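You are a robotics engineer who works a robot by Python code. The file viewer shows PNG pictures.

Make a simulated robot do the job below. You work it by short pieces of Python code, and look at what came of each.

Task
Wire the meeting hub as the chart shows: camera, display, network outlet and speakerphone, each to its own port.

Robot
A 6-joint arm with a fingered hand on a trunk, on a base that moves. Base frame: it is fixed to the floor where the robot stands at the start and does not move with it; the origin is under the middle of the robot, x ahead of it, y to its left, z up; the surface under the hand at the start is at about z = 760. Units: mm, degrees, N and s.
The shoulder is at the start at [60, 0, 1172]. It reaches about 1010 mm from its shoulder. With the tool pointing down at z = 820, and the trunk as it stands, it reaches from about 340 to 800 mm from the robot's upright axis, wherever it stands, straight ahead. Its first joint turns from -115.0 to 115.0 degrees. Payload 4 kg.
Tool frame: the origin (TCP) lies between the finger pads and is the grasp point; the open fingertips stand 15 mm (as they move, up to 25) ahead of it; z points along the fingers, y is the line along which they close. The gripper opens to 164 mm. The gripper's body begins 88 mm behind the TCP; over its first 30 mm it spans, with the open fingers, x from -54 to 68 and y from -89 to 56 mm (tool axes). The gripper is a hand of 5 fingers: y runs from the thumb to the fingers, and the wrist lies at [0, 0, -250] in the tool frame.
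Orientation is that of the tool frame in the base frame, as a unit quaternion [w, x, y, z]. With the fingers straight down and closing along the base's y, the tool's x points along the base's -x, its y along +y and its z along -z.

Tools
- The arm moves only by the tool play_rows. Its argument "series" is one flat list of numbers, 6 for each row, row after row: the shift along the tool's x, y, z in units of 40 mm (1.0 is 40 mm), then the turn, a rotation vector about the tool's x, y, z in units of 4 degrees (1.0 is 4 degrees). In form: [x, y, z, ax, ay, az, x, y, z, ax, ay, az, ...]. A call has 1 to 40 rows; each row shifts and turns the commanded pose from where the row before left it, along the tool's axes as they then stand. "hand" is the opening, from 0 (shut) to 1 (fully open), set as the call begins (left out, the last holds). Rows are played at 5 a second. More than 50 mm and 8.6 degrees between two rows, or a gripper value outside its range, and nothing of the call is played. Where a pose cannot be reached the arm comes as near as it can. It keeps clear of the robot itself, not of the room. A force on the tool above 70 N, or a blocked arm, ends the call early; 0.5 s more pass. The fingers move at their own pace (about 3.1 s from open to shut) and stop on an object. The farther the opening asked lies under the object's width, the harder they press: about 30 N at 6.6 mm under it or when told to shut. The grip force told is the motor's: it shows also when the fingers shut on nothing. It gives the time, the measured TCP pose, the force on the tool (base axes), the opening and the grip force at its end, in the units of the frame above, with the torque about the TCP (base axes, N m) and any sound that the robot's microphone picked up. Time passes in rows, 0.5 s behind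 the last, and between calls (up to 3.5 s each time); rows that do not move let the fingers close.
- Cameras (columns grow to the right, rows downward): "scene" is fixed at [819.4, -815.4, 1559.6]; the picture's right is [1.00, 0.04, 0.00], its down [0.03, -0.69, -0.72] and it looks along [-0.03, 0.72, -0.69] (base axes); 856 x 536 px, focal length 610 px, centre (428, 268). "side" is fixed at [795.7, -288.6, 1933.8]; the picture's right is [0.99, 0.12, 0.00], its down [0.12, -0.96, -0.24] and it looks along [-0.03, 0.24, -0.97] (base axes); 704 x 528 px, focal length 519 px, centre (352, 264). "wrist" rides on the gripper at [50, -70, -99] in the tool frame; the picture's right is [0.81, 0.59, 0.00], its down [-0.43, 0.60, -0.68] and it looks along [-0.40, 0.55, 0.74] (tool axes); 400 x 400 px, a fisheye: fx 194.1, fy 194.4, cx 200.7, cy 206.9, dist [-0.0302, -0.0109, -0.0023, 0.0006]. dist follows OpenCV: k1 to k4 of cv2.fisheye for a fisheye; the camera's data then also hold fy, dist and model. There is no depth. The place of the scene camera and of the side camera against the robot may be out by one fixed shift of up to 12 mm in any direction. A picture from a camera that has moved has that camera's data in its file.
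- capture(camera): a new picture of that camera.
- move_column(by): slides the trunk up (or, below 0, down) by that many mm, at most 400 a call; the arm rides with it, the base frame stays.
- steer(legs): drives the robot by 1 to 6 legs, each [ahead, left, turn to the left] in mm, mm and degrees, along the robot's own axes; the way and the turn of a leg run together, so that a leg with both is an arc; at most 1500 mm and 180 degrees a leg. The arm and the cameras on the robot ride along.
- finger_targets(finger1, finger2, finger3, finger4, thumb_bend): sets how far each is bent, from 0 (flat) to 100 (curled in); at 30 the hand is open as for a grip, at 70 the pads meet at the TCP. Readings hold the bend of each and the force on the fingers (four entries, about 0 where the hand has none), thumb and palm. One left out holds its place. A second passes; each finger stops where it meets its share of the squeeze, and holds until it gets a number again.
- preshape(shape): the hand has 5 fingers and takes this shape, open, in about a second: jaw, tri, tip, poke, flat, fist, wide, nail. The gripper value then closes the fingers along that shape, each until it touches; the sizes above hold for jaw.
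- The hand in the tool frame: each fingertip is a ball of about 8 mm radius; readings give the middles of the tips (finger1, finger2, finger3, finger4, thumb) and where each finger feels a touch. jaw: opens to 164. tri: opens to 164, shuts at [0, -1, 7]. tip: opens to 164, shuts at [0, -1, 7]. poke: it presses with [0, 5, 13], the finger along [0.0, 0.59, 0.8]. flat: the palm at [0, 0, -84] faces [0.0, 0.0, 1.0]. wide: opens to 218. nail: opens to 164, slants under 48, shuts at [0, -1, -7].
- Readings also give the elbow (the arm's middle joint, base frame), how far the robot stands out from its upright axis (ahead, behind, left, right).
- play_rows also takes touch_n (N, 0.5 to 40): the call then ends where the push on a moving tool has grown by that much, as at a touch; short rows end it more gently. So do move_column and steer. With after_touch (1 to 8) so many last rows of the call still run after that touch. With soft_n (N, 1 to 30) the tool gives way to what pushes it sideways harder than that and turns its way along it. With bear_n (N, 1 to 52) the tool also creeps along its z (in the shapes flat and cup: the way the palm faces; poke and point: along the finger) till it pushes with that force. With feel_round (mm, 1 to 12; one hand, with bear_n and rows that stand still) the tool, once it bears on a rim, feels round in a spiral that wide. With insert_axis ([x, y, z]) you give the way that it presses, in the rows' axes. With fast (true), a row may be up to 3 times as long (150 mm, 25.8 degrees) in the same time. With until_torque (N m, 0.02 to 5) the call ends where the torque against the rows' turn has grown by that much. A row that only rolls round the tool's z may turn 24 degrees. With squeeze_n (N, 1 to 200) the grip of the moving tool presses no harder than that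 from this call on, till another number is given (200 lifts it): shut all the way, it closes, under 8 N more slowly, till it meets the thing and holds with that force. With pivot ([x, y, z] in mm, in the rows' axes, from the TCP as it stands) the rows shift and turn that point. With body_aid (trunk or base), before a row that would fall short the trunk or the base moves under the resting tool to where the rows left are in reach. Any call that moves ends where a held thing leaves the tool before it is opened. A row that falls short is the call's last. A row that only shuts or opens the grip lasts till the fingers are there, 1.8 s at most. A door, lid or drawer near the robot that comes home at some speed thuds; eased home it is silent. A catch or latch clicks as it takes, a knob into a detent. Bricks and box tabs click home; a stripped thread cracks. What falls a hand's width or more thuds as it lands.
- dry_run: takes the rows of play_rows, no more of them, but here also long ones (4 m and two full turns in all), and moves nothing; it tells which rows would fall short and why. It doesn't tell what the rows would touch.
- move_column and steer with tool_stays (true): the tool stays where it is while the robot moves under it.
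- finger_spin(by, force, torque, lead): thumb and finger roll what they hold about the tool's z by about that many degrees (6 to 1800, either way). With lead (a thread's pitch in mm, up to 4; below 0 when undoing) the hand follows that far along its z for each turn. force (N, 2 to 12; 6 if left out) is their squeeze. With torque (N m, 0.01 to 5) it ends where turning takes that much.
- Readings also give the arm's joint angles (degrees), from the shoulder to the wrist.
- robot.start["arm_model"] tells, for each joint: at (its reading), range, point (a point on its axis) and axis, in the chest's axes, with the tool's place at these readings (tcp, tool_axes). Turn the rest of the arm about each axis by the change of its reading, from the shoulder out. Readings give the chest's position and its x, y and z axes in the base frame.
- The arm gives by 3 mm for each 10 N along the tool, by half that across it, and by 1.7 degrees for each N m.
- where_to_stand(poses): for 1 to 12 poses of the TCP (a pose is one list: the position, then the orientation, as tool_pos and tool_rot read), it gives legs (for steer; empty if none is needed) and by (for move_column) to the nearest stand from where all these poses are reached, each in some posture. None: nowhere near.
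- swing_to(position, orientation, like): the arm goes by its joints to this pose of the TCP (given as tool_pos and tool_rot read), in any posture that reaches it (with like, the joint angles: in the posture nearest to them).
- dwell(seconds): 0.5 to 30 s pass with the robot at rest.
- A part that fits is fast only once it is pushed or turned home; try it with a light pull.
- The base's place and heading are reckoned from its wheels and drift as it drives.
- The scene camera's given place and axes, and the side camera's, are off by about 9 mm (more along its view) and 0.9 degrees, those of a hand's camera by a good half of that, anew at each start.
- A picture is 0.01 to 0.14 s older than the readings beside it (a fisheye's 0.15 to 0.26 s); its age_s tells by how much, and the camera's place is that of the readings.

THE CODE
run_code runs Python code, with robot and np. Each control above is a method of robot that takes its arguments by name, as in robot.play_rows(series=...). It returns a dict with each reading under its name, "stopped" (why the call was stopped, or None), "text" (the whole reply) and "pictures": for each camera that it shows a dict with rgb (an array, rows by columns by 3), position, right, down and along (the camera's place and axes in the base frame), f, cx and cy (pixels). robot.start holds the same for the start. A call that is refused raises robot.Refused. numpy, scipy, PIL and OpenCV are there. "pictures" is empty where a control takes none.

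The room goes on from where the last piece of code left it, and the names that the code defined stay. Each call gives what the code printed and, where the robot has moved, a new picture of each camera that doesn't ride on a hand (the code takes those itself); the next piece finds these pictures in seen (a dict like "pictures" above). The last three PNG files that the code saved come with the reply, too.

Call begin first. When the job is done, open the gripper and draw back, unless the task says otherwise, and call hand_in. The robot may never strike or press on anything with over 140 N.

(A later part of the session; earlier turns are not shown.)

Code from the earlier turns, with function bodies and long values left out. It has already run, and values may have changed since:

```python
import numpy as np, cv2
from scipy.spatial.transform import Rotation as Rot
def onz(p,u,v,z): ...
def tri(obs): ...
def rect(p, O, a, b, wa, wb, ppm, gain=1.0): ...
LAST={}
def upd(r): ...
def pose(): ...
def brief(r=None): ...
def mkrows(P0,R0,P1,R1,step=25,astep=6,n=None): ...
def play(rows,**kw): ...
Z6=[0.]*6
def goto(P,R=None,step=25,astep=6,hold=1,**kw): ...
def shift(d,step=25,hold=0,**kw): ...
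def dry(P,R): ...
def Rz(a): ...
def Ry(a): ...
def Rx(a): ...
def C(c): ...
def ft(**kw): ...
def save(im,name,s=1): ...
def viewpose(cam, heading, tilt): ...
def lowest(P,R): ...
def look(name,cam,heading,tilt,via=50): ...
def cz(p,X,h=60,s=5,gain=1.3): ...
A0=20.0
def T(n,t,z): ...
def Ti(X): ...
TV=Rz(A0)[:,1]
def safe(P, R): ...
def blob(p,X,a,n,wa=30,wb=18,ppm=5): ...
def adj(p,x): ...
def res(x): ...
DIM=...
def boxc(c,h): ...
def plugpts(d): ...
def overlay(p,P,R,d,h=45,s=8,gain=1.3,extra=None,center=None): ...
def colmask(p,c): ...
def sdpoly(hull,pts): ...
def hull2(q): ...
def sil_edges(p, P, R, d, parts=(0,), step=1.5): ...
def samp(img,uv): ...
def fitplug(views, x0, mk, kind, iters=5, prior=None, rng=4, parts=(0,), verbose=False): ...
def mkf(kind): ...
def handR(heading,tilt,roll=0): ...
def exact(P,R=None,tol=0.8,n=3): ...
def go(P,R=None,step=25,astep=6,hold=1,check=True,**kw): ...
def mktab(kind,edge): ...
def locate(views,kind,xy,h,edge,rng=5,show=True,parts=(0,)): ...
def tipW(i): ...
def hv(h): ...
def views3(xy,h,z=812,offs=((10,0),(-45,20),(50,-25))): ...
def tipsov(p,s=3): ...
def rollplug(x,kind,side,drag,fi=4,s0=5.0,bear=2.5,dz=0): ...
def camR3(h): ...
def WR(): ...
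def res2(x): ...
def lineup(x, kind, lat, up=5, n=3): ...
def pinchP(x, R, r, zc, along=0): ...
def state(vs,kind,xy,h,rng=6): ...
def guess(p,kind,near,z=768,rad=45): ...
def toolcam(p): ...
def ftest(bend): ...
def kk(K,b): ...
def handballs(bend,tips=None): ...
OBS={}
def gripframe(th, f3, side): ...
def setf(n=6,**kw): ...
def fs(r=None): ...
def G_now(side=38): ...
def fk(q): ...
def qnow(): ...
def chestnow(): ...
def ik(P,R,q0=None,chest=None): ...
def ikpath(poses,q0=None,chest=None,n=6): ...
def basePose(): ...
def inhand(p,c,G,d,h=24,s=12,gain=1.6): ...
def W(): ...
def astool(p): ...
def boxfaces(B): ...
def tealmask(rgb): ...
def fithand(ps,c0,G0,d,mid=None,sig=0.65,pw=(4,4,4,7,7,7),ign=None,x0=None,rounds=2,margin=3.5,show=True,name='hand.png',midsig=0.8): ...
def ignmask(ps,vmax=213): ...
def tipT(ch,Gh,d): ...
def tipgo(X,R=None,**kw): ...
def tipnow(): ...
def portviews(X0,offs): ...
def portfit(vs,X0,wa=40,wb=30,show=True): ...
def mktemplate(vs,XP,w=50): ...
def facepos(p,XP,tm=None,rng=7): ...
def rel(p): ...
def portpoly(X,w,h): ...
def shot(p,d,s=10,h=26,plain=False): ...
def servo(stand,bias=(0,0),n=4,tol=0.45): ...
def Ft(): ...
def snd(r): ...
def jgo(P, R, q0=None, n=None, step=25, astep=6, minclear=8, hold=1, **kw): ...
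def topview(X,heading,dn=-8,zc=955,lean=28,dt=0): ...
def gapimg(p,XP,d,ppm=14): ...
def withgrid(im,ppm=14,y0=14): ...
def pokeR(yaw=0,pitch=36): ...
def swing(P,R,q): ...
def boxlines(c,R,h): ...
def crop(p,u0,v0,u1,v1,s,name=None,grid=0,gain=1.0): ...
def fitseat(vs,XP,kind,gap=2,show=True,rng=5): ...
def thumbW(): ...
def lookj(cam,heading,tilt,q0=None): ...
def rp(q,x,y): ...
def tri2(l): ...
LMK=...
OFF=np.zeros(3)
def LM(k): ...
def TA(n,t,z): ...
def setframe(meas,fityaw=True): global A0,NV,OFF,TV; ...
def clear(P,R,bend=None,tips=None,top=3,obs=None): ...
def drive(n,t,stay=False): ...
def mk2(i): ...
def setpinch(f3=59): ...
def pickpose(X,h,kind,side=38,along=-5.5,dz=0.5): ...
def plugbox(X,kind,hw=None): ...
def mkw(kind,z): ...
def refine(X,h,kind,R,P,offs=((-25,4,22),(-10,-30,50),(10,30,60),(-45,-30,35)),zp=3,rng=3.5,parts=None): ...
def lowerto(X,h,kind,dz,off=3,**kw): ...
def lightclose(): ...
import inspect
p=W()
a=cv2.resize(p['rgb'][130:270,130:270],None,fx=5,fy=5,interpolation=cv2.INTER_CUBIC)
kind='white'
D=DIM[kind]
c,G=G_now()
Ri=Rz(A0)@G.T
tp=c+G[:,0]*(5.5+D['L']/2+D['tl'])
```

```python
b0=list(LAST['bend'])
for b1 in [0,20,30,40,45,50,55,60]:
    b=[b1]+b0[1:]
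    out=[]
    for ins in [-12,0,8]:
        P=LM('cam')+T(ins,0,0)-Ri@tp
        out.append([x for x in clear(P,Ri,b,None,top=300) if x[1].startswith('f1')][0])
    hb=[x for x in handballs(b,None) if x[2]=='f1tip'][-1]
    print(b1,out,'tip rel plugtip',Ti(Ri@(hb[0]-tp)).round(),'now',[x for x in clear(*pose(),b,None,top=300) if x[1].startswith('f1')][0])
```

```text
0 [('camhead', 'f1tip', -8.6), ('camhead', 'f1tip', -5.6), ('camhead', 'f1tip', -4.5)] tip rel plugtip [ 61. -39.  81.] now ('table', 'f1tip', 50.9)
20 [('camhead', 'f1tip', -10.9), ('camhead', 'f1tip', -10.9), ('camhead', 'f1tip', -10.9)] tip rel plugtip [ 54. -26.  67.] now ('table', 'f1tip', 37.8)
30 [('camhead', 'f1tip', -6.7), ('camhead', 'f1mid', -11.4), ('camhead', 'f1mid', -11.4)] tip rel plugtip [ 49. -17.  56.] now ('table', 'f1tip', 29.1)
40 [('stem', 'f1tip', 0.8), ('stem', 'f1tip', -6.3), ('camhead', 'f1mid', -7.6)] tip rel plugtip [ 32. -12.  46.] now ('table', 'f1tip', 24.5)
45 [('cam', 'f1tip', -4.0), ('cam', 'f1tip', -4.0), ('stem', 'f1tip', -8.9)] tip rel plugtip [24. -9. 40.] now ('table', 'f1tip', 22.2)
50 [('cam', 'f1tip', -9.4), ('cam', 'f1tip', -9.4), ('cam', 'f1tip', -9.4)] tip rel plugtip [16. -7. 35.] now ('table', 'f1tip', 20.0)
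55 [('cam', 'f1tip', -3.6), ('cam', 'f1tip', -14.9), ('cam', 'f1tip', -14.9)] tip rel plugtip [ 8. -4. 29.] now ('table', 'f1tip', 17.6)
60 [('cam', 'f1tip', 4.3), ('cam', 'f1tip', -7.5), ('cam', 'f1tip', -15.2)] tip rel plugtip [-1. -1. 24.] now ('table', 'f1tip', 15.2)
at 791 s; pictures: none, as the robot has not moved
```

```python
states={29:([-6.1,19.4,9.9],[-0.1,2.1,-0.2],63,79),23:([-7.8,15.1,9.4],[0.3,-2.1,1.4],64,74),18:([-7.4,12.1,9.7],[1.1,-5.5,3.4],66,70),10:([-7,8,9.5],[1.5,-10.5,6],68,66)}
for nm in ['cam','disp']:
  for sk,(f3,th,b3,bt) in states.items():
    for side in [28,38,48,58]:
        c_,G_=gripframe(th,f3,side); R_=Rz(A0)@G_.T; tp_=c_+G_[:,0]*(5.5+14+8.5)
        res=[]
        for b1 in [0,10,20,30,35,40,45,50,55,60,65]:
            m=99
            for ins in [-12,-4,2,7]:
                P=LM(nm)+T(ins,0,0)-R_@tp_
                m=min(m,[x for x in clear(P,R_,[b1,90,b3,100,bt],None,top=300) if x[1].startswith('f1')][0][2])
            res.append(round(m))
        oth=[x for x in clear(P,R_,[b1,90,b3,100,bt],None,top=300) if not x[1].startswith('f1')][0]
        print(nm,sk,side,res,oth)
```

```text
cam 29 28 [-19, -20, -17, -15, -16, -17, -11, -9, -15, -14, -10] ('cam', 'f2mid', 11.7)
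cam 29 38 [-9, -13, -11, -11, -8, -8, -9, -9, -15, -14, -8] ('cam', 'f5tip', 16.3)
cam 29 48 [6, 2, -7, -6, -5, -3, -4, -9, -15, -14, -6] ('cam', 'f5tip', 17.5)
cam 29 58 [20, 15, 5, 1, 1, 1, -4, -9, -15, -12, -5] ('cam', 'f5tip', 18.5)
cam 23 28 [-22, -23, -19, -15, -13, -14, -6, -7, -13, -13, -7] ('table', 'f3prox', 8.5)
cam 23 38 [-8, -12, -15, -11, -10, -6, -5, -7, -13, -11, -4] ('table', 'f3prox', 8.5)
cam 23 48 [6, 1, -8, -8, -6, -1, 0, -7, -13, -10, -3] ('table', 'f3prox', 8.5)
cam 23 58 [17, 13, 3, -3, -2, 3, 0, -7, -13, -9, -2] ('table', 'f3prox', 8.5)
cam 18 28 [-14, -18, -16, -11, -8, -9, -4, -8, -14, -11, -7] ('table', 'f3prox', 2.0)
cam 18 38 [0, -5, -14, -10, -5, -2, -1, -8, -14, -9, -2] ('table', 'f3prox', 2.0)
cam 18 48 [12, 8, -2, -6, -2, 3, -1, -8, -14, -8, -1] ('table', 'f3prox', 2.0)
cam 18 58 [22, 18, 8, -1, 1, 6, -1, -8, -11, -5, 1] ('table', 'f3prox', 2.0)
cam 10 28 [1, -4, -10, -4, 1, 1, -4, -11, -17, -11, -5] ('table', 'f3prox', -9.0)
cam 10 38 [14, 8, -2, -2, 4, 2, -4, -11, -14, -8, -1] ('table', 'f3prox', -9.0)
cam 10 48 [24, 19, 8, 1, 6, 2, -4, -11, -11, -5, 1] ('table', 'f3prox', -9.0)
cam 10 58 [33, 28, 17, 8, 8, 4, -4, -11, -7, -2, 3] ('table', 'f3prox', -9.0)
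disp 29 28 [-18, -19, -17, -12, -5, 1, -4, -9, -15, -14, -10] ('disp', 'f2prox', 6.3)
disp 29 38 [-18, -19, -18, -9, -3, 1, -4, -9, -15, -14, -8] ('disp', 'f2prox', 15.7)
disp 29 48 [-18, -18, -14, -8, 0, 1, -4, -9, -15, -14, -6] ('disp', 'f5tip', 17.5)
disp 29 58 [-13, -13, -11, -4, 4, 1, -4, -9, -15, -12, -5] ('disp', 'f5tip', 18.5)
disp 23 28 [-19, -19, -18, -11, -4, 6, 0, -7, -13, -13, -7] ('disp', 'f2prox', 4.4)
disp 23 38 [-17, -17, -16, -11, -3, 6, 0, -7, -13, -11, -4] ('table', 'f3prox', 8.5)
disp 23 48 [-14, -14, -10, -7, 0, 6, 0, -7, -13, -10, -3] ('table', 'f3prox', 8.5)
disp 23 58 [-3, -4, -2, -1, 6, 6, 0, -7, -13, -9, -2] ('table', 'f3prox', 8.5)
disp 18 28 [-18, -17, -16, -10, -2, 6, -1, -8, -14, -11, -7] ('table', 'f3prox', 2.0)
disp 18 38 [-16, -15, -11, -7, 1, 6, -1, -8, -14, -9, -2] ('table', 'f3prox', 2.0)
disp 18 48 [-6, -7, -4, -2, 5, 6, -1, -8, -14, -8, -1] ('table', 'f3prox', 2.0)
disp 18 58 [5, 4, 4, 5, 11, 6, -1, -8, -11, -5, 1] ('table', 'f3prox', 2.0)
disp 10 28 [-19, -18, -13, -8, 2, 2, -4, -11, -17, -11, -6] ('table', 'f3prox', -9.0)
disp 10 38 [-9, -9, -6, -2, 6, 2, -4, -11, -14, -8, -1] ('table', 'f3prox', -9.0)
disp 10 48 [2, 2, 3, 5, 9, 2, -4, -11, -11, -5, 1] ('table', 'f3prox', -9.0)
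disp 10 58 [16, 14, 14, 13, 9, 2, -4, -11, -7, -2, 3] ('table', 'f3prox', -9.0)
at 791 s; pictures: none, as the robot has not moved
```

```python
r=shift(np.array([0,0,60.]),step=10,hold=1); fs()
P0,R0=pose()
wps=[(TA(480,190,880),Rz(80)@Rx(-85)@G.T),(TA(560,90,890),Rz(50)@Rx(-65)@G.T),(TA(640,-30,890),Rz(30)@Rx(-35)@G.T),(TA(720,-160,870),Ri)]
q=qnow()
for P,R in wps:
    q,e=ik(P,R,q); print(q.round(),round(e,1),clear(P,R,top=1))
```

```text
bend [4.0, 90.0, 63.0, 100.0, 79.0] f3 [-5.9 18.8 11.4] th [-0.1  2.1 -0.2] dist 21.1 skew 33 ff [0.0, 0.1, 13.4, 0.0, 13.4, 0.0] F [0.2, -0.9, -0.3]
[-53.  -1. 120. -45.  30. 108.] 0.0 [('table', 'f3tip', 109.0)]
[-36.   2. 112. -20.  36. 107.] 0.0 [('table', 'f3tip', 111.4)]
[-10.   6. 108.  30.  35.  77.] 0.0 [('table', 'f3tip', 102.4)]
[14. 25. 98. 74. 58. 49.] 0.0 [('table', 'f3prox', 72.1)]
at 792 s; pictures: scene, side
```

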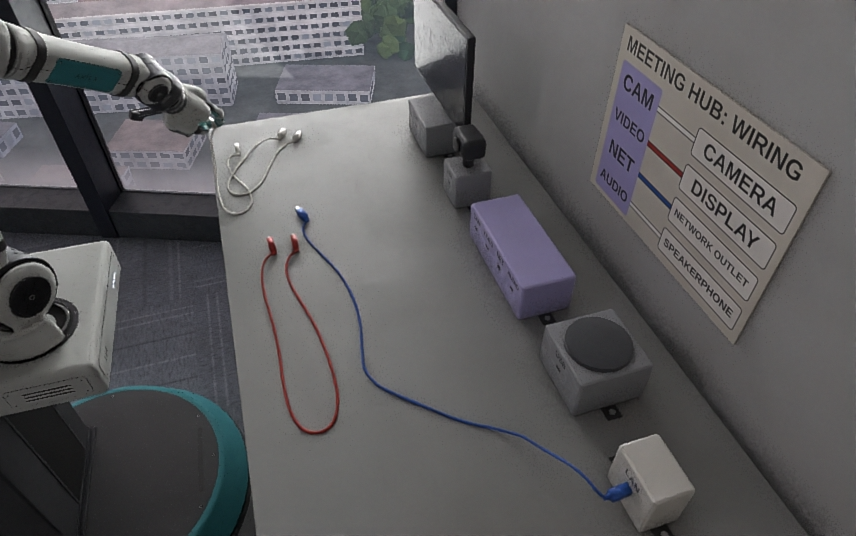

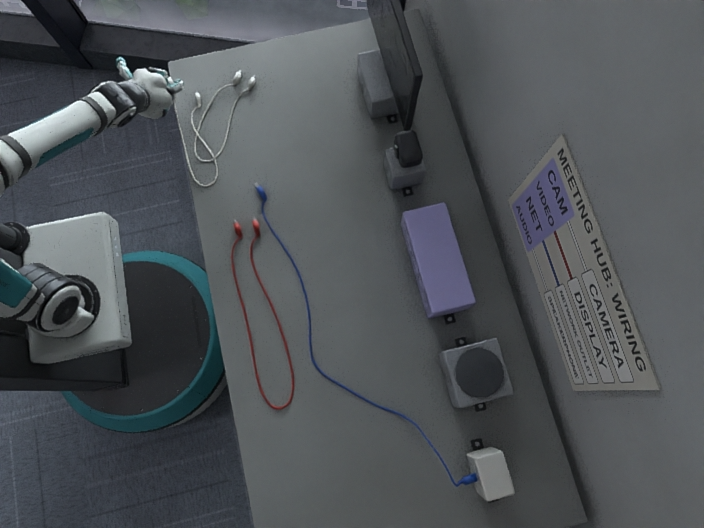

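```python
for i in range(3):
    r=play([Z6]*3); fs()
p=W(); a=cv2.resize(p['rgb'][130:270,130:270],None,fx=5,fy=5,interpolation=cv2.INTER_CUBIC)
save(a,'w.png')
```

```text
bend [4.0, 90.0, 63.0, 100.0, 79.0] f3 [-5.9 18.8 11.4] th [-0.1  2.1 -0.2] dist 21.1 skew 33 ff [0.0, 0.1, 13.3, 0.0, 13.4, 0.0] F [-0.07, -0.18, -0.34]
bend [4.0, 90.0, 63.0, 100.0, 79.0] f3 [-5.9 18.8 11.4] th [-0.1  2.1 -0.2] dist 21.1 skew 33 ff [0.0, 0.0, 13.3, 0.0, 13.5, 0.0] F [0.22, 0.07, -0.13]
bend [4.0, 90.0, 63.0, 100.0, 79.0] f3 [-5.9 18.8 11.4] th [-0.1  2.1 -0.2] dist 21.1 skew 33 ff [0.1, 0.1, 13.4, 0.1, 13.4, 0.0] F [-0.46, 0.23, 0.0]
at 794 s; pictures: scene, side, w.png
```

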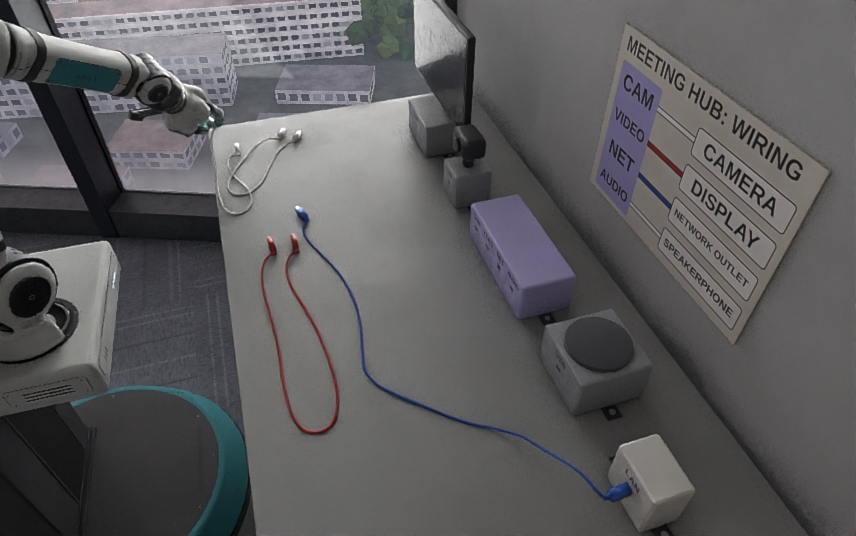

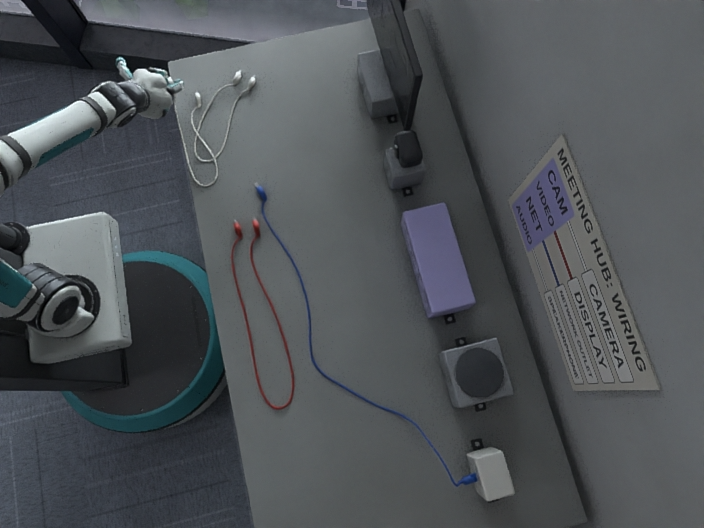

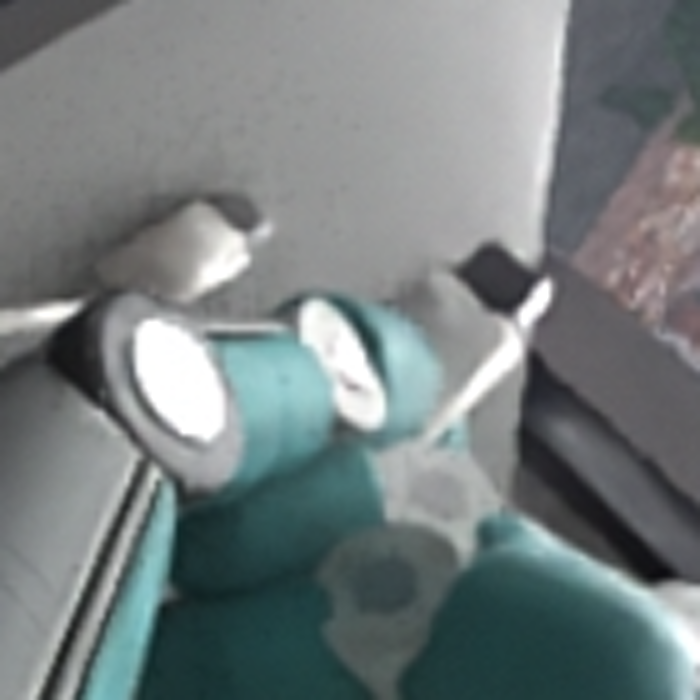

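```python
c,G=G_now(); Ri=Rz(A0)@G.T
wps=[(TA(480,190,870),Rz(80)@Rx(-85)@G.T),(TA(560,90,875),Rz(50)@Rx(-65)@G.T),(TA(640,-30,870),Rz(30)@Rx(-35)@G.T)]
grp=[]
for P,R in wps:
    r=jgo(P,R,step=18,astep=5,hold=3); fs(); grp.append(W())
save(np.hstack([cv2.resize(p['rgb'][150:250,160:260],None,fx=5,fy=5,interpolation=cv2.INTER_CUBIC) for p in grp]),'w.png')
```

```text
bend [4.0, 90.0, 63.0, 100.0, 79.0] f3 [-5.9 18.8 11.4] th [-0.1  2.1 -0.2] dist 21.1 skew 33 ff [0.0, 0.0, 13.4, 0.0, 13.4, 0.0] F [0.04, -0.27, -0.06]
bend [4.0, 90.0, 63.0, 100.0, 79.0] f3 [-5.9 18.8 11.4] th [-0.1  2.1 -0.2] dist 21.1 skew 33 ff [0.0, 0.0, 13.4, 0.0, 13.3, 0.1] F [0.11, -0.17, -0.13]
bend [4.0, 90.0, 62.0, 100.0, 79.0] f3 [-5.9 20.  11.6] th [-0.8  4.  -0.4] dist 20.6 skew 36 ff [0.0, 0.0, 13.4, 0.0, 13.3, 0.0] F [0.16, 0.12, -0.15]
at 806 s; pictures: scene, side, w.png
```

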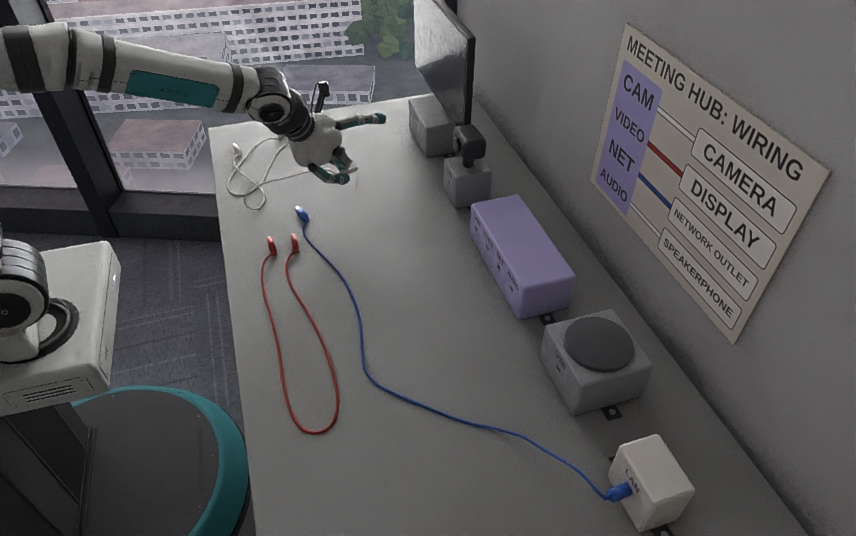

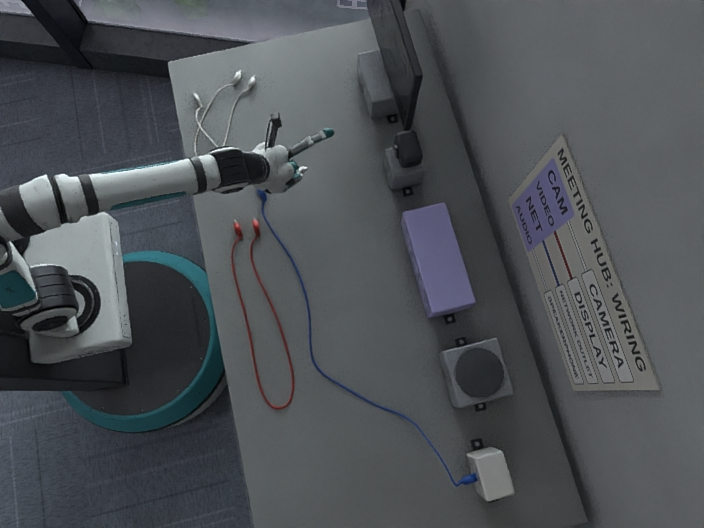

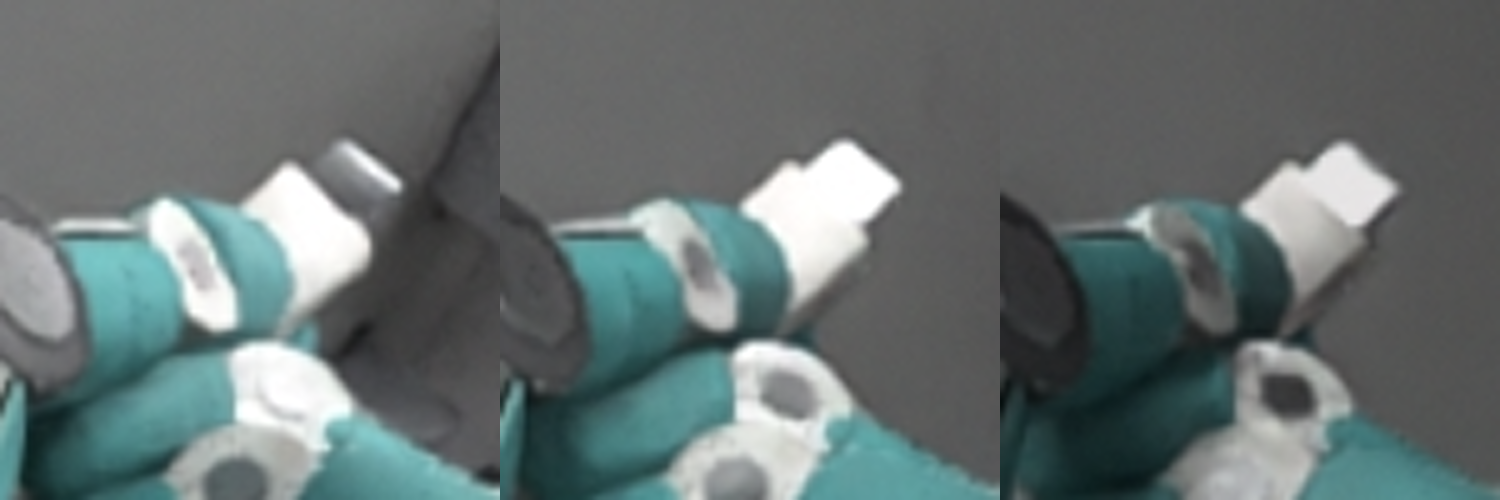

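```python
c,G=G_now(); Ri=Rz(A0)@G.T
r=jgo(TA(720,-150,860),Ri,step=15,astep=4,hold=3); fs(); grp=[W()]
tp=c+G[:,0]*(5.5+D['L']/2+D['tl'])
for o in [(-50,10,12),(-35,0,12)]:
    tipgo(LM('CAM')+T(*o),step=12,hold=4); fs(); grp.append(W())
save(np.hstack([cv2.resize(p['rgb'][130:270,140:280],None,fx=4,fy=4,interpolation=cv2.INTER_CUBIC) for p in grp]),'w.png')
```

```text
bend [4.0, 90.0, 62.0, 100.0, 79.0] f3 [-5.9 20.  11.6] th [ 0.1  4.1 -0.9] dist 21.1 skew 36 ff [0.0, 0.0, 13.5, 0.1, 13.4, 0.0] F [0.29, 0.07, -0.04]
bend [4.0, 90.0, 62.0, 100.0, 79.0] f3 [-5.9 20.  11.6] th [ 0.1  4.1 -0.9] dist 21.1 skew 36 ff [0.1, 0.0, 13.6, 0.0, 13.5, 0.1] F [0.0, 0.49, -0.13]
bend [4.0, 90.0, 62.0, 100.0, 79.0] f3 [-5.9 20.  11.6] th [ 0.1  4.1 -0.9] dist 21.1 skew 36 ff [0.0, 0.0, 13.6, 0.1, 13.3, 0.1] F [-0.29, 0.24, 0.13]
at 813 s; pictures: scene, side, w.png
```

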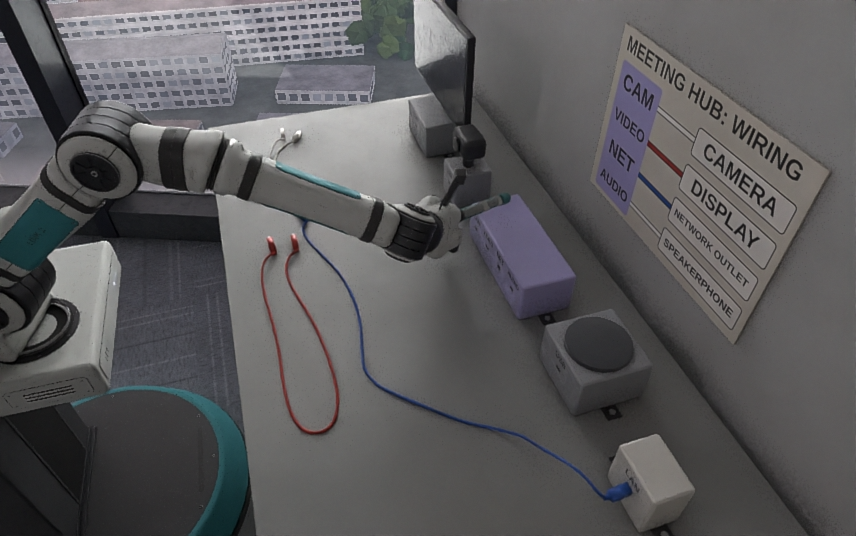

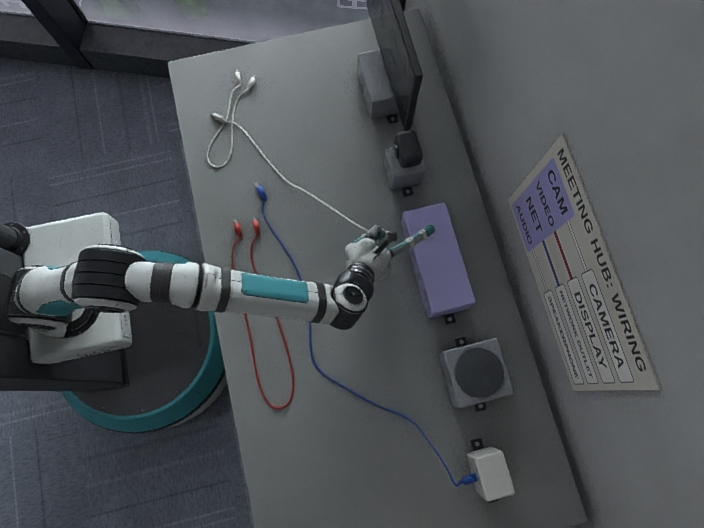

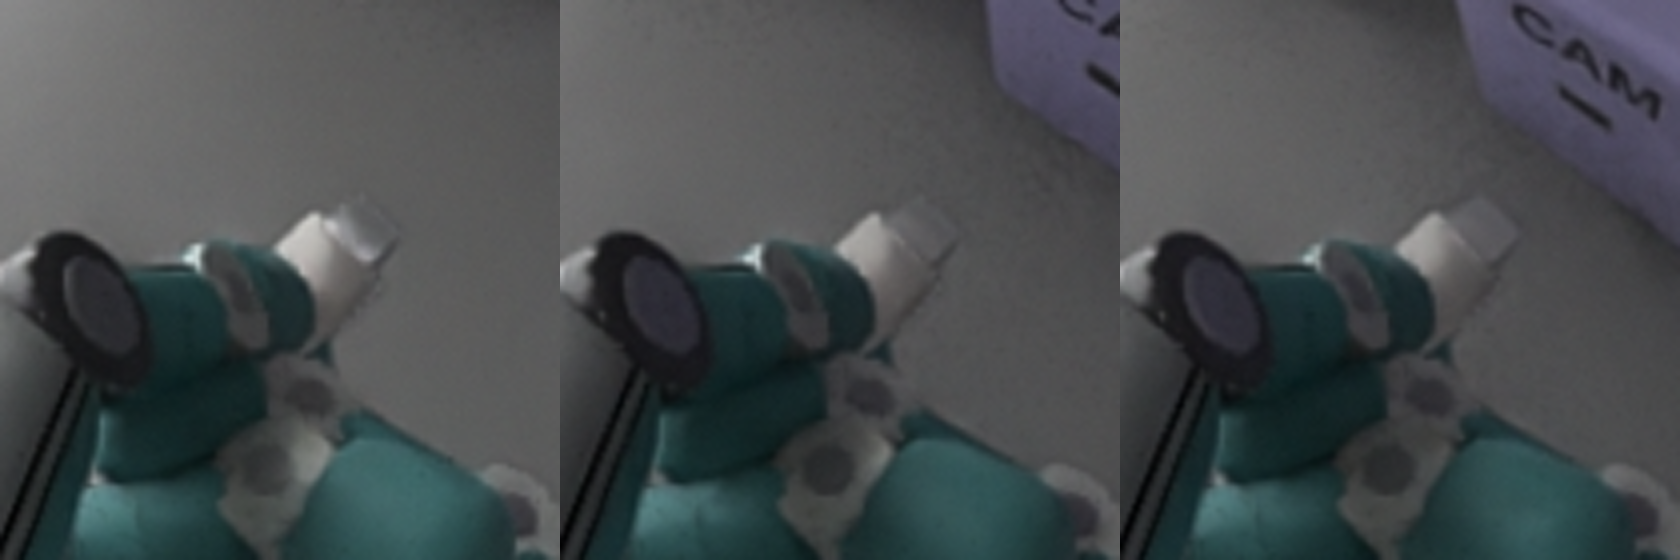

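```python
grp=[]
tipgo(LM('CAM')+T(-35,0,80),step=15,hold=1)
for o,rx in [((25,-35,80),0),((30,-40,85),-12)]:
    R=Rz(A0)@Rx(rx)@G.T
    P=LM('CAM')+T(*o)-R@tp; cl=clear(P,R); print(cl); assert cl[0][2]>8
    go(P,R,step=15,astep=4,hold=4); fs(); grp.append(W()); grp.append(W())
save(np.hstack([cv2.resize(p['rgb'][130:270,140:280],None,fx=4,fy=4,interpolation=cv2.INTER_CUBIC) for p in grp[::2]]),'w.png')
c,G=G_now()
ch,Gh,xh=fithand(grp,c+G[:,0]*4+G[:,1]*1.0,G,D,mid=c,ign=ignmask(grp)); print(xh,ch,G.T@(ch-c),np.degrees(Rot.from_matrix(G.T@Gh).as_rotvec()))
```

```text
[('hub', 'f3tip', 25.5), ('hub', 'f3mid', 40.0), ('hub', 'f5tip', 46.5)]
bend [4.0, 90.0, 62.0, 100.0, 79.0] f3 [-5.9 20.  11.6] th [ 0.1  4.1 -0.9] dist 21.1 skew 36 ff [0.1, 0.1, 13.6, 0.0, 13.4, 0.1] F [-0.03, -0.1, 0.0]
[('hub', 'f3tip', 30.6), ('hub', 'f3mid', 44.0), ('hub', 'f5tip', 51.4)]
bend [4.0, 90.0, 62.0, 100.0, 79.0] f3 [-5.9 20.  11.6] th [ 0.1  4.1 -0.9] dist 21.1 skew 36 ff [0.1, 0.0, 13.6, 0.1, 13.4, 0.0] F [-0.14, 0.07, -0.16]
x [  1.67   0.51  -0.18 -20.71   5.83  -3.56] sd [0.11 0.16 0.62 1.21 0.11 0.4 ] cost 366.0 876
[  1.67   0.51  -0.18 -20.71   5.83  -3.56] [ 1.34 10.85  9.23] [ 5.67  1.51 -0.18] [-20.71   5.83  -3.56]
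at 818 s; pictures: scene, side, w.png, hand.png
```

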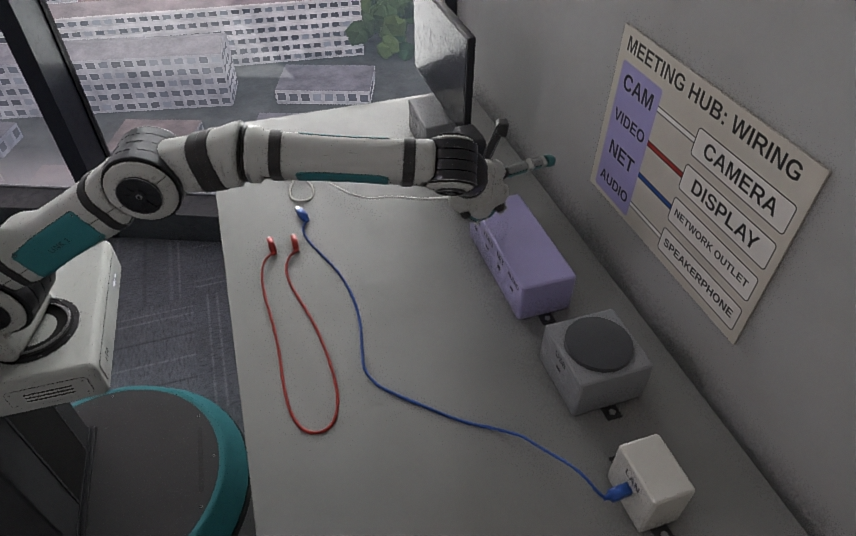

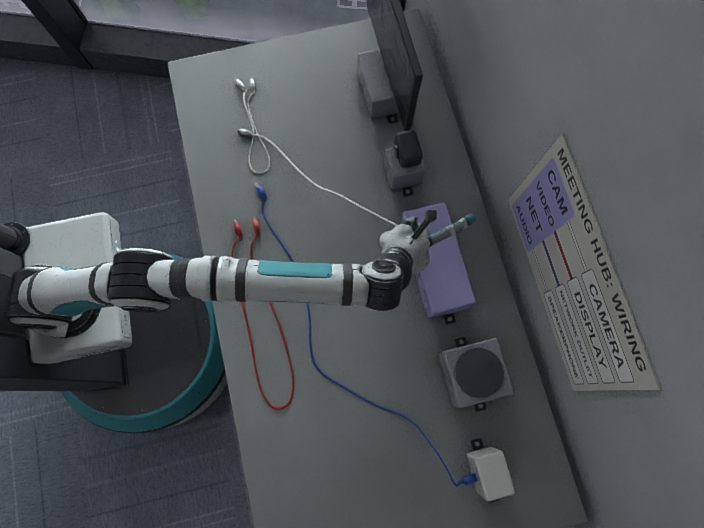

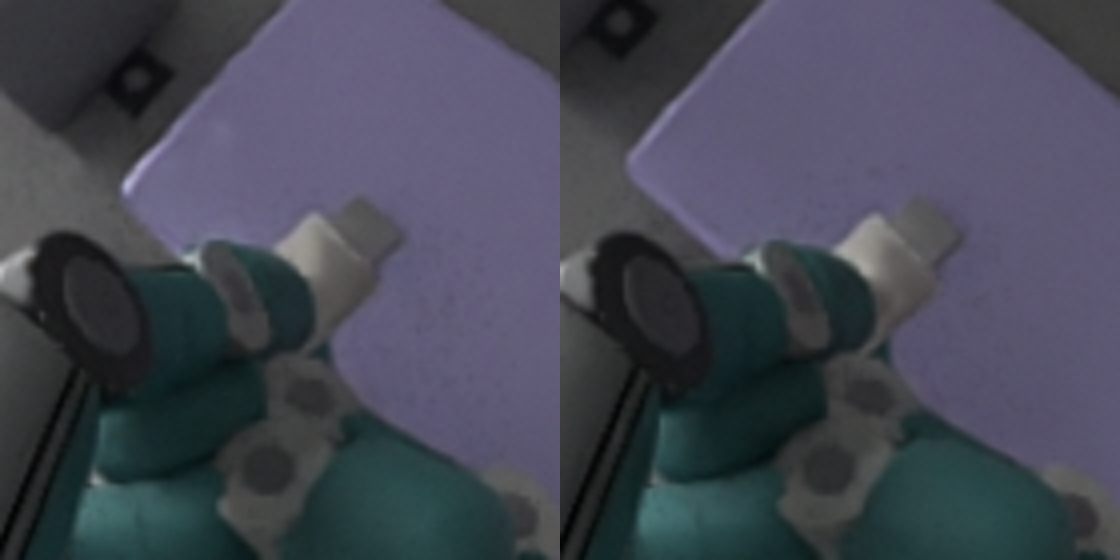

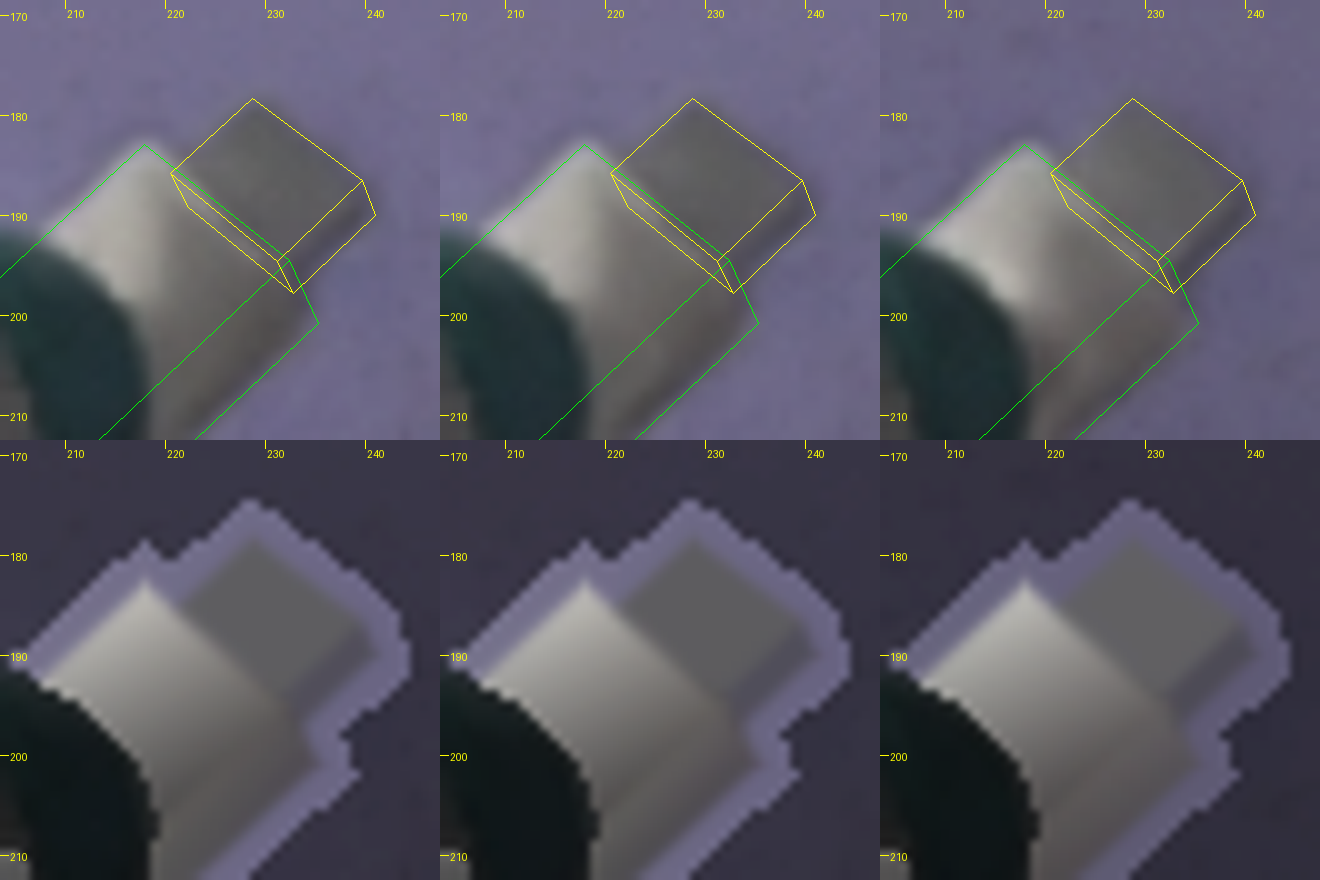

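```python
tipgo(LM('CAM')+T(-40,0,80),Ri,step=15,hold=1)
g2=[]
for P,R in [(TA(730,-140,870),Rz(30)@Rx(-35)@G.T),(TA(730,-120,870),Rz(40)@Rx(-55)@G.T)]:
    jgo(P,R,step=15,astep=5,hold=4); fs(); g2.append(W()); g2.append(W())
ign=ignmask(grp)
c2,G2,x2=fithand(g2,ch,Gh,D,mid=c,ign=ign); print(c2,G.T@(c2-c),np.degrees(Rot.from_matrix(G.T@G2).as_rotvec()))
c3,G3,x3=fithand([g2[0],g2[2],grp[0],grp[2]],ch,Gh,D,mid=c,ign=ign); print(c3,G.T@(c3-c),np.degrees(Rot.from_matrix(G.T@G3).as_rotvec()))
```

```text
bend [4.0, 90.0, 62.0, 100.0, 79.0] f3 [-7.2 20.3 11. ] th [ 0.1  4.1 -0.9] dist 21.4 skew 34 ff [0.1, 0.0, 13.7, 0.0, 13.6, 0.0] F [-0.09, -0.23, -0.39]
bend [4.0, 90.0, 62.0, 100.0, 79.0] f3 [-7.2 20.3 11. ] th [ 0.1  4.1 -0.9] dist 21.4 skew 34 ff [0.0, 0.0, 13.7, 0.1, 13.7, 0.1] F [0.32, 0.06, -0.02]
x [ 0.19  2.05 -2.46 16.96  5.16  2.47] sd [0.08 0.23 0.3  0.52 0.47 0.26] cost 765.4 815
[ 0.05 12.45 11.69] [ 5.67  2.55 -3.22] [-3.47 10.71 -2.85]
x [ 0.13  1.92 -2.25 13.93  3.42  1.22] sd [0.1  0.26 0.35 0.63 0.65 0.37] cost 596.3 838
[ 0.1  12.29 11.49] [ 5.63  2.5  -2.97] [-6.62  8.9  -3.63]
at 826 s; pictures: scene, side, hand.png
```

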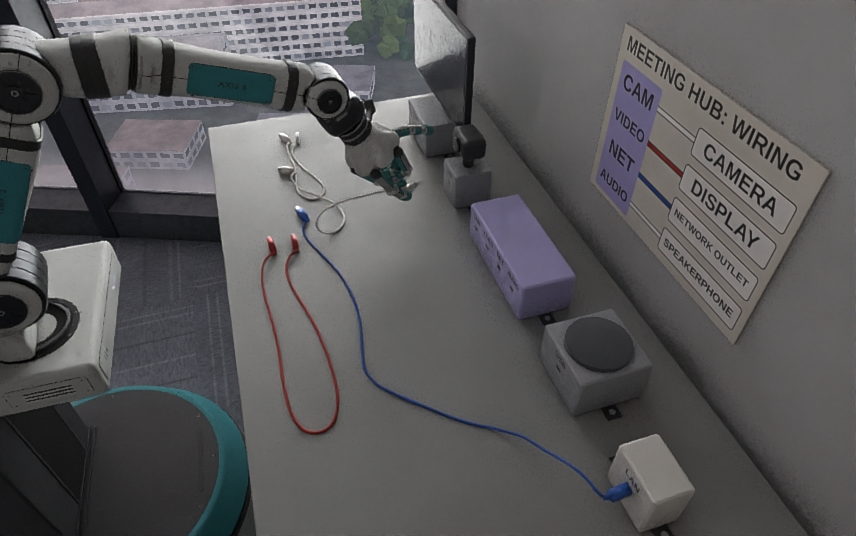

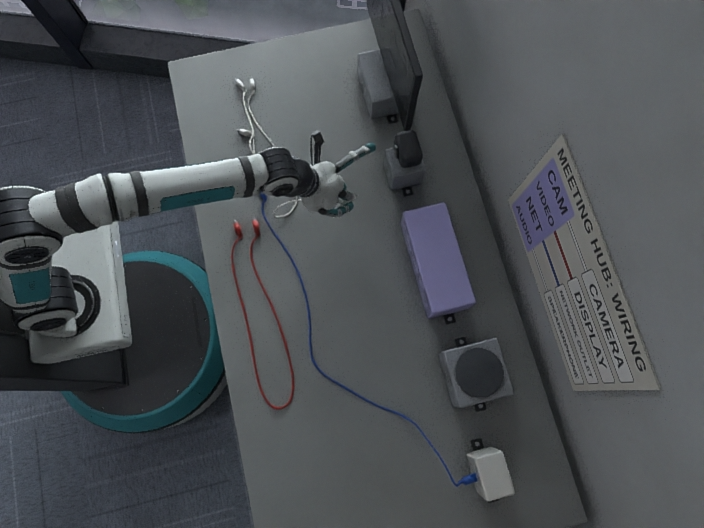

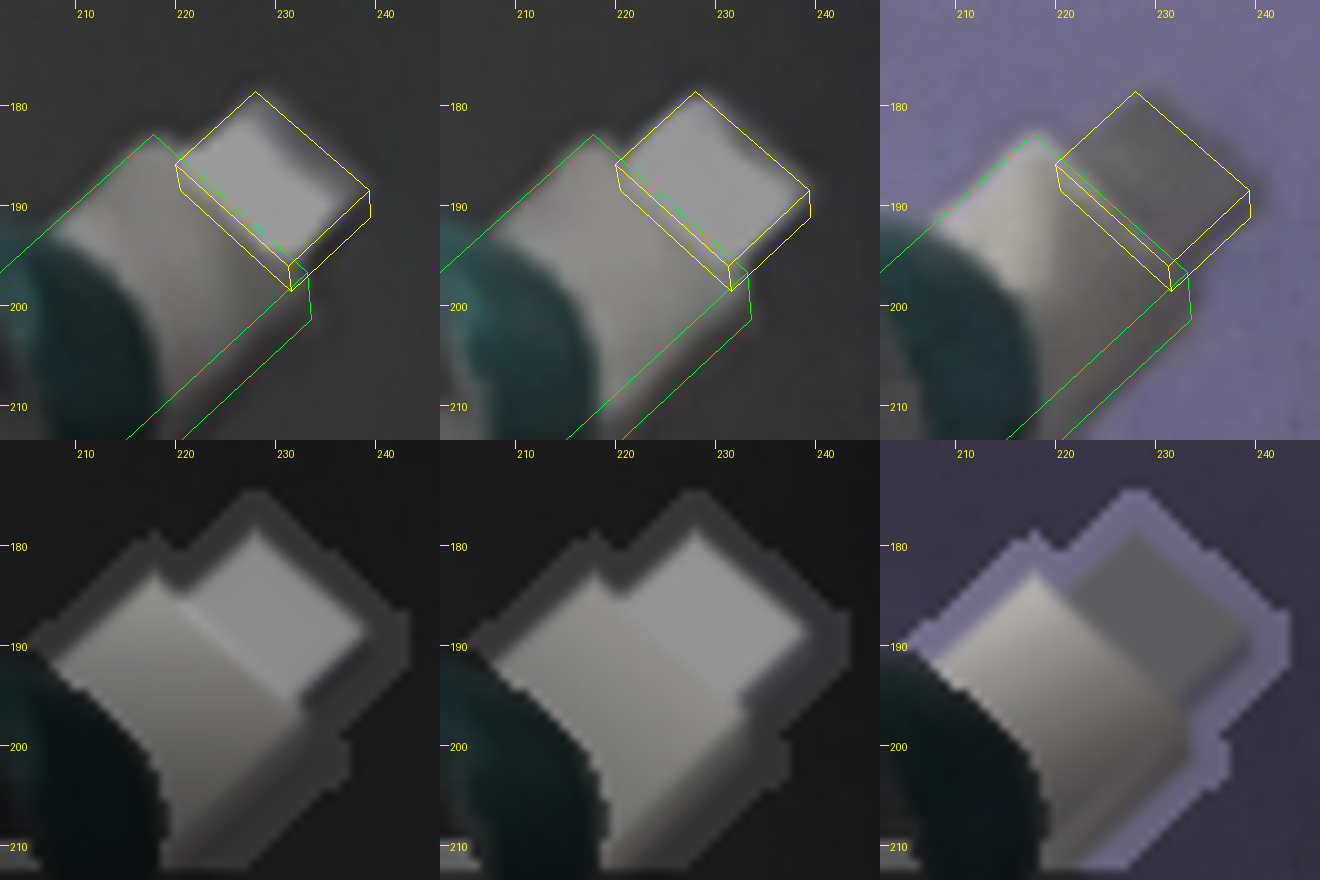

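```python
G0=G@Rot.from_rotvec(np.radians([-7,5,-3.5])).as_matrix(); c0=c+G@np.array([5.65,2.0,-1.0])
ch,Gh,xh=fithand([g2[0],g2[2],grp[0],grp[2]],c0,G0,D,mid=c,ign=ign,pw=(4,4,0.05,0.1,0.1,7)); print(G.T@(ch-c),np.degrees(Rot.from_matrix(G.T@Gh).as_rotvec()))
tp=tipT(ch,Gh,D); Ri=Rz(A0)@Gh.T
X0=LM('CAM'); P=X0+T(-45,0,25)-Ri@tp; print(clear(X0+T(8,0,0)-Ri@tp,Ri))
jgo(P,Ri,step=15,astep=5)
vs=portviews(X0,[(-40,45,8),(-65,0,8),(-35,-35,8),(-45,10,45),(-30,0,4)])
save(np.hstack([rect(p,X0,-TV,[0,0,-1],60,60,5,1.6) for p in vs]),'port0.png')
```

```text
x [-0.56 -0.19 -0.03 -0.03  0.08 -0.88] sd [0.03 0.06 0.05 0.1  0.1  0.19] cost 622.9 853
[ 5.08  1.85 -0.96] [-7.06  5.03 -4.38]
[('hub', 'f2prox', 10.3), ('hub', 'f2mid', 10.3), ('hub', 'f3tip', 12.0)]
at 841 s; pictures: scene, side, hand.png, port0.png
```

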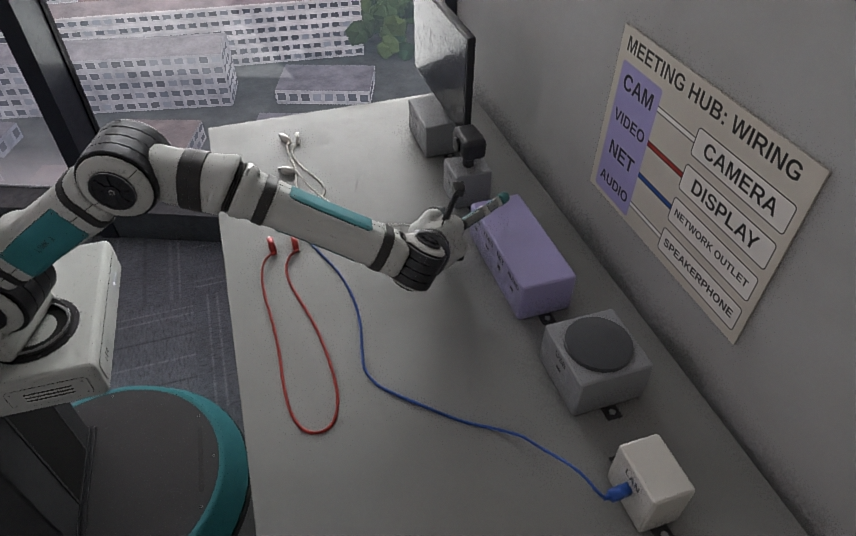

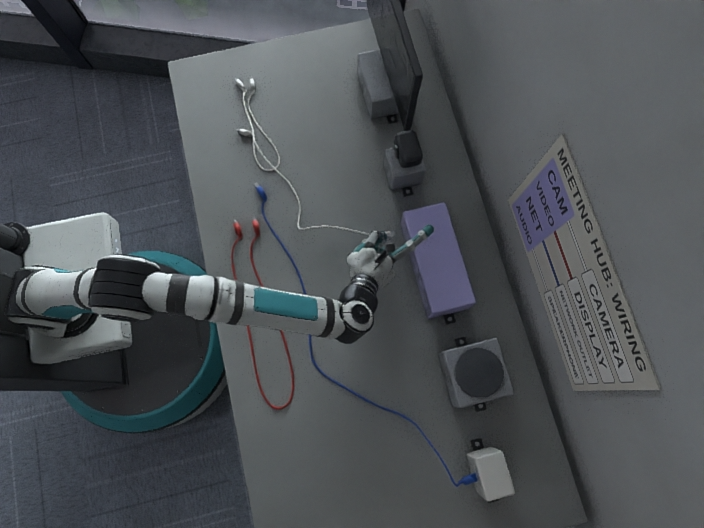

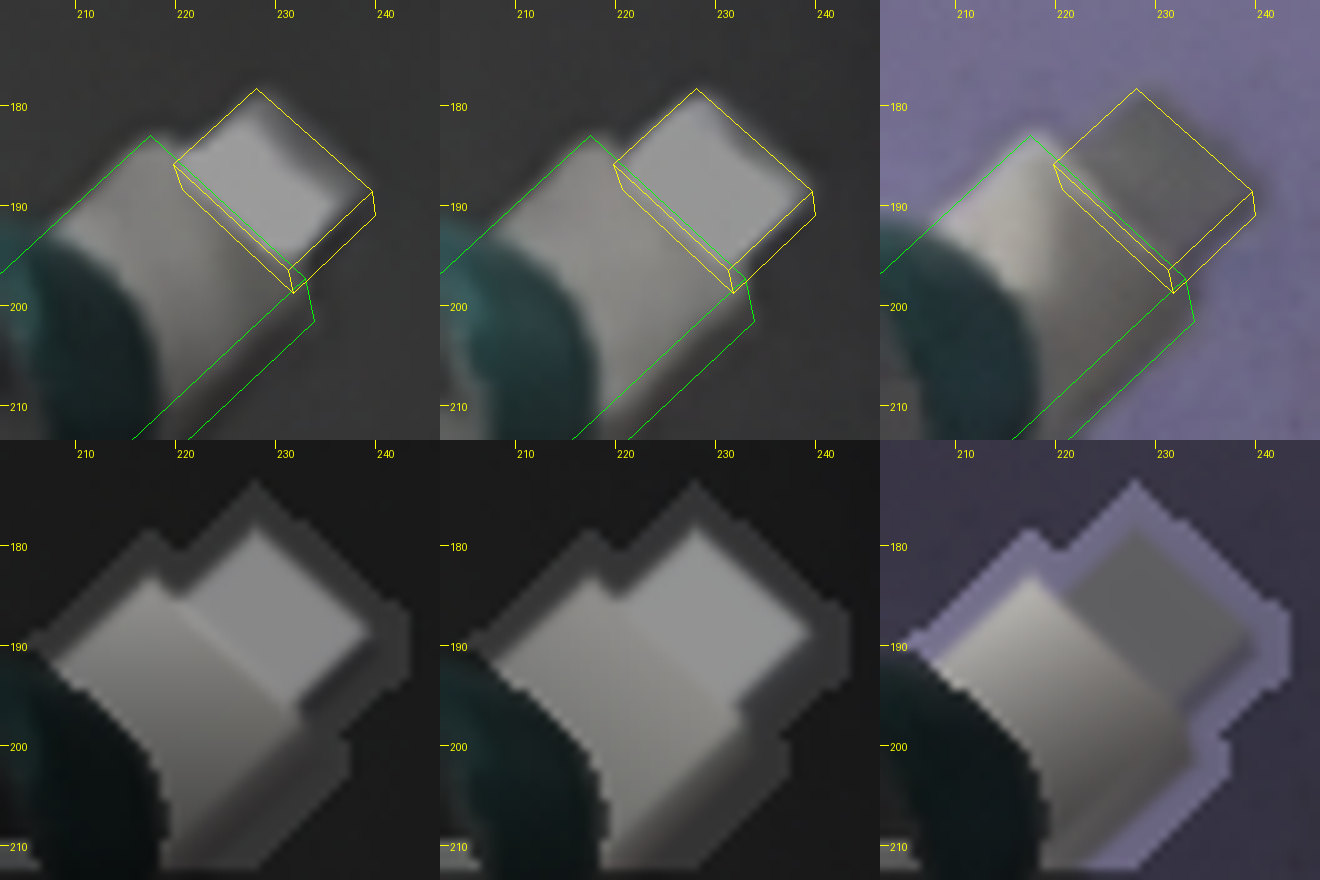

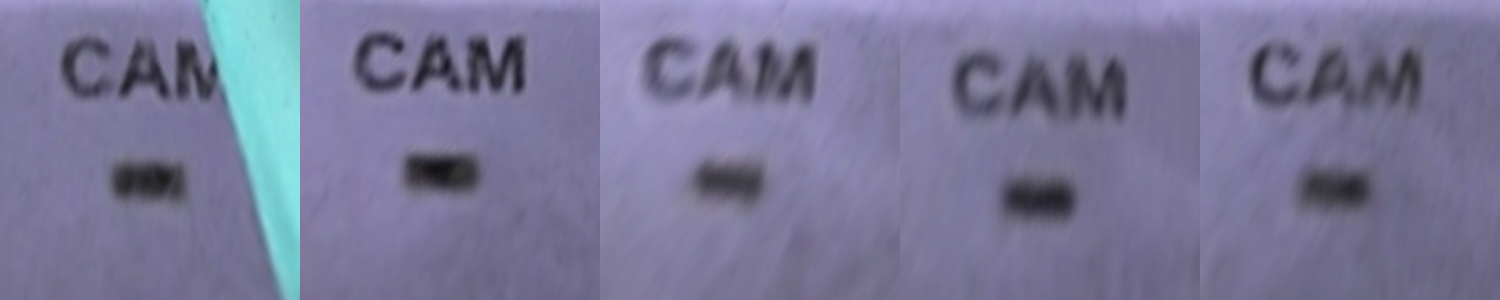

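```python
XP=portfit(vs,X0+T(0,0,-6),30,20); print(Ti(XP)-OFF)
TM=mktemplate(vs,XP,44)
tipgo(XP+T(-12,0,0),step=6,hold=3,check=False)
p=servo(12); fs()
save(np.hstack([shot(p,D),shot(p,D,plain=True)]),'s.png')
```

```text
port [ 846.17 -234.75  804.58] 5 [[0.1, 0.3], [-0.3, 0.2], [-0.3, 0.4], [0.6, -0.5], [-0.1, -0.3]]
[ 849.58 -219.16  804.58]
  rel [-12.05  -0.15   1.07] 0.89
  rel [-11.46   0.76  -1.4 ] 0.87
  rel [-12.79  -0.69   0.68] 0.87
  rel [-12.8   -0.71   0.66] 0.87
bend [4.0, 90.0, 62.0, 100.0, 79.0] f3 [-7.2 20.3 11. ] th [ 0.   4.6 -0.8] dist 20.9 skew 34 ff [0.0, 0.0, 13.9, 0.1, 13.7, 0.0] F [-0.02, -0.26, -0.38]
at 845 s; pictures: scene, side, port.png, s.png
```

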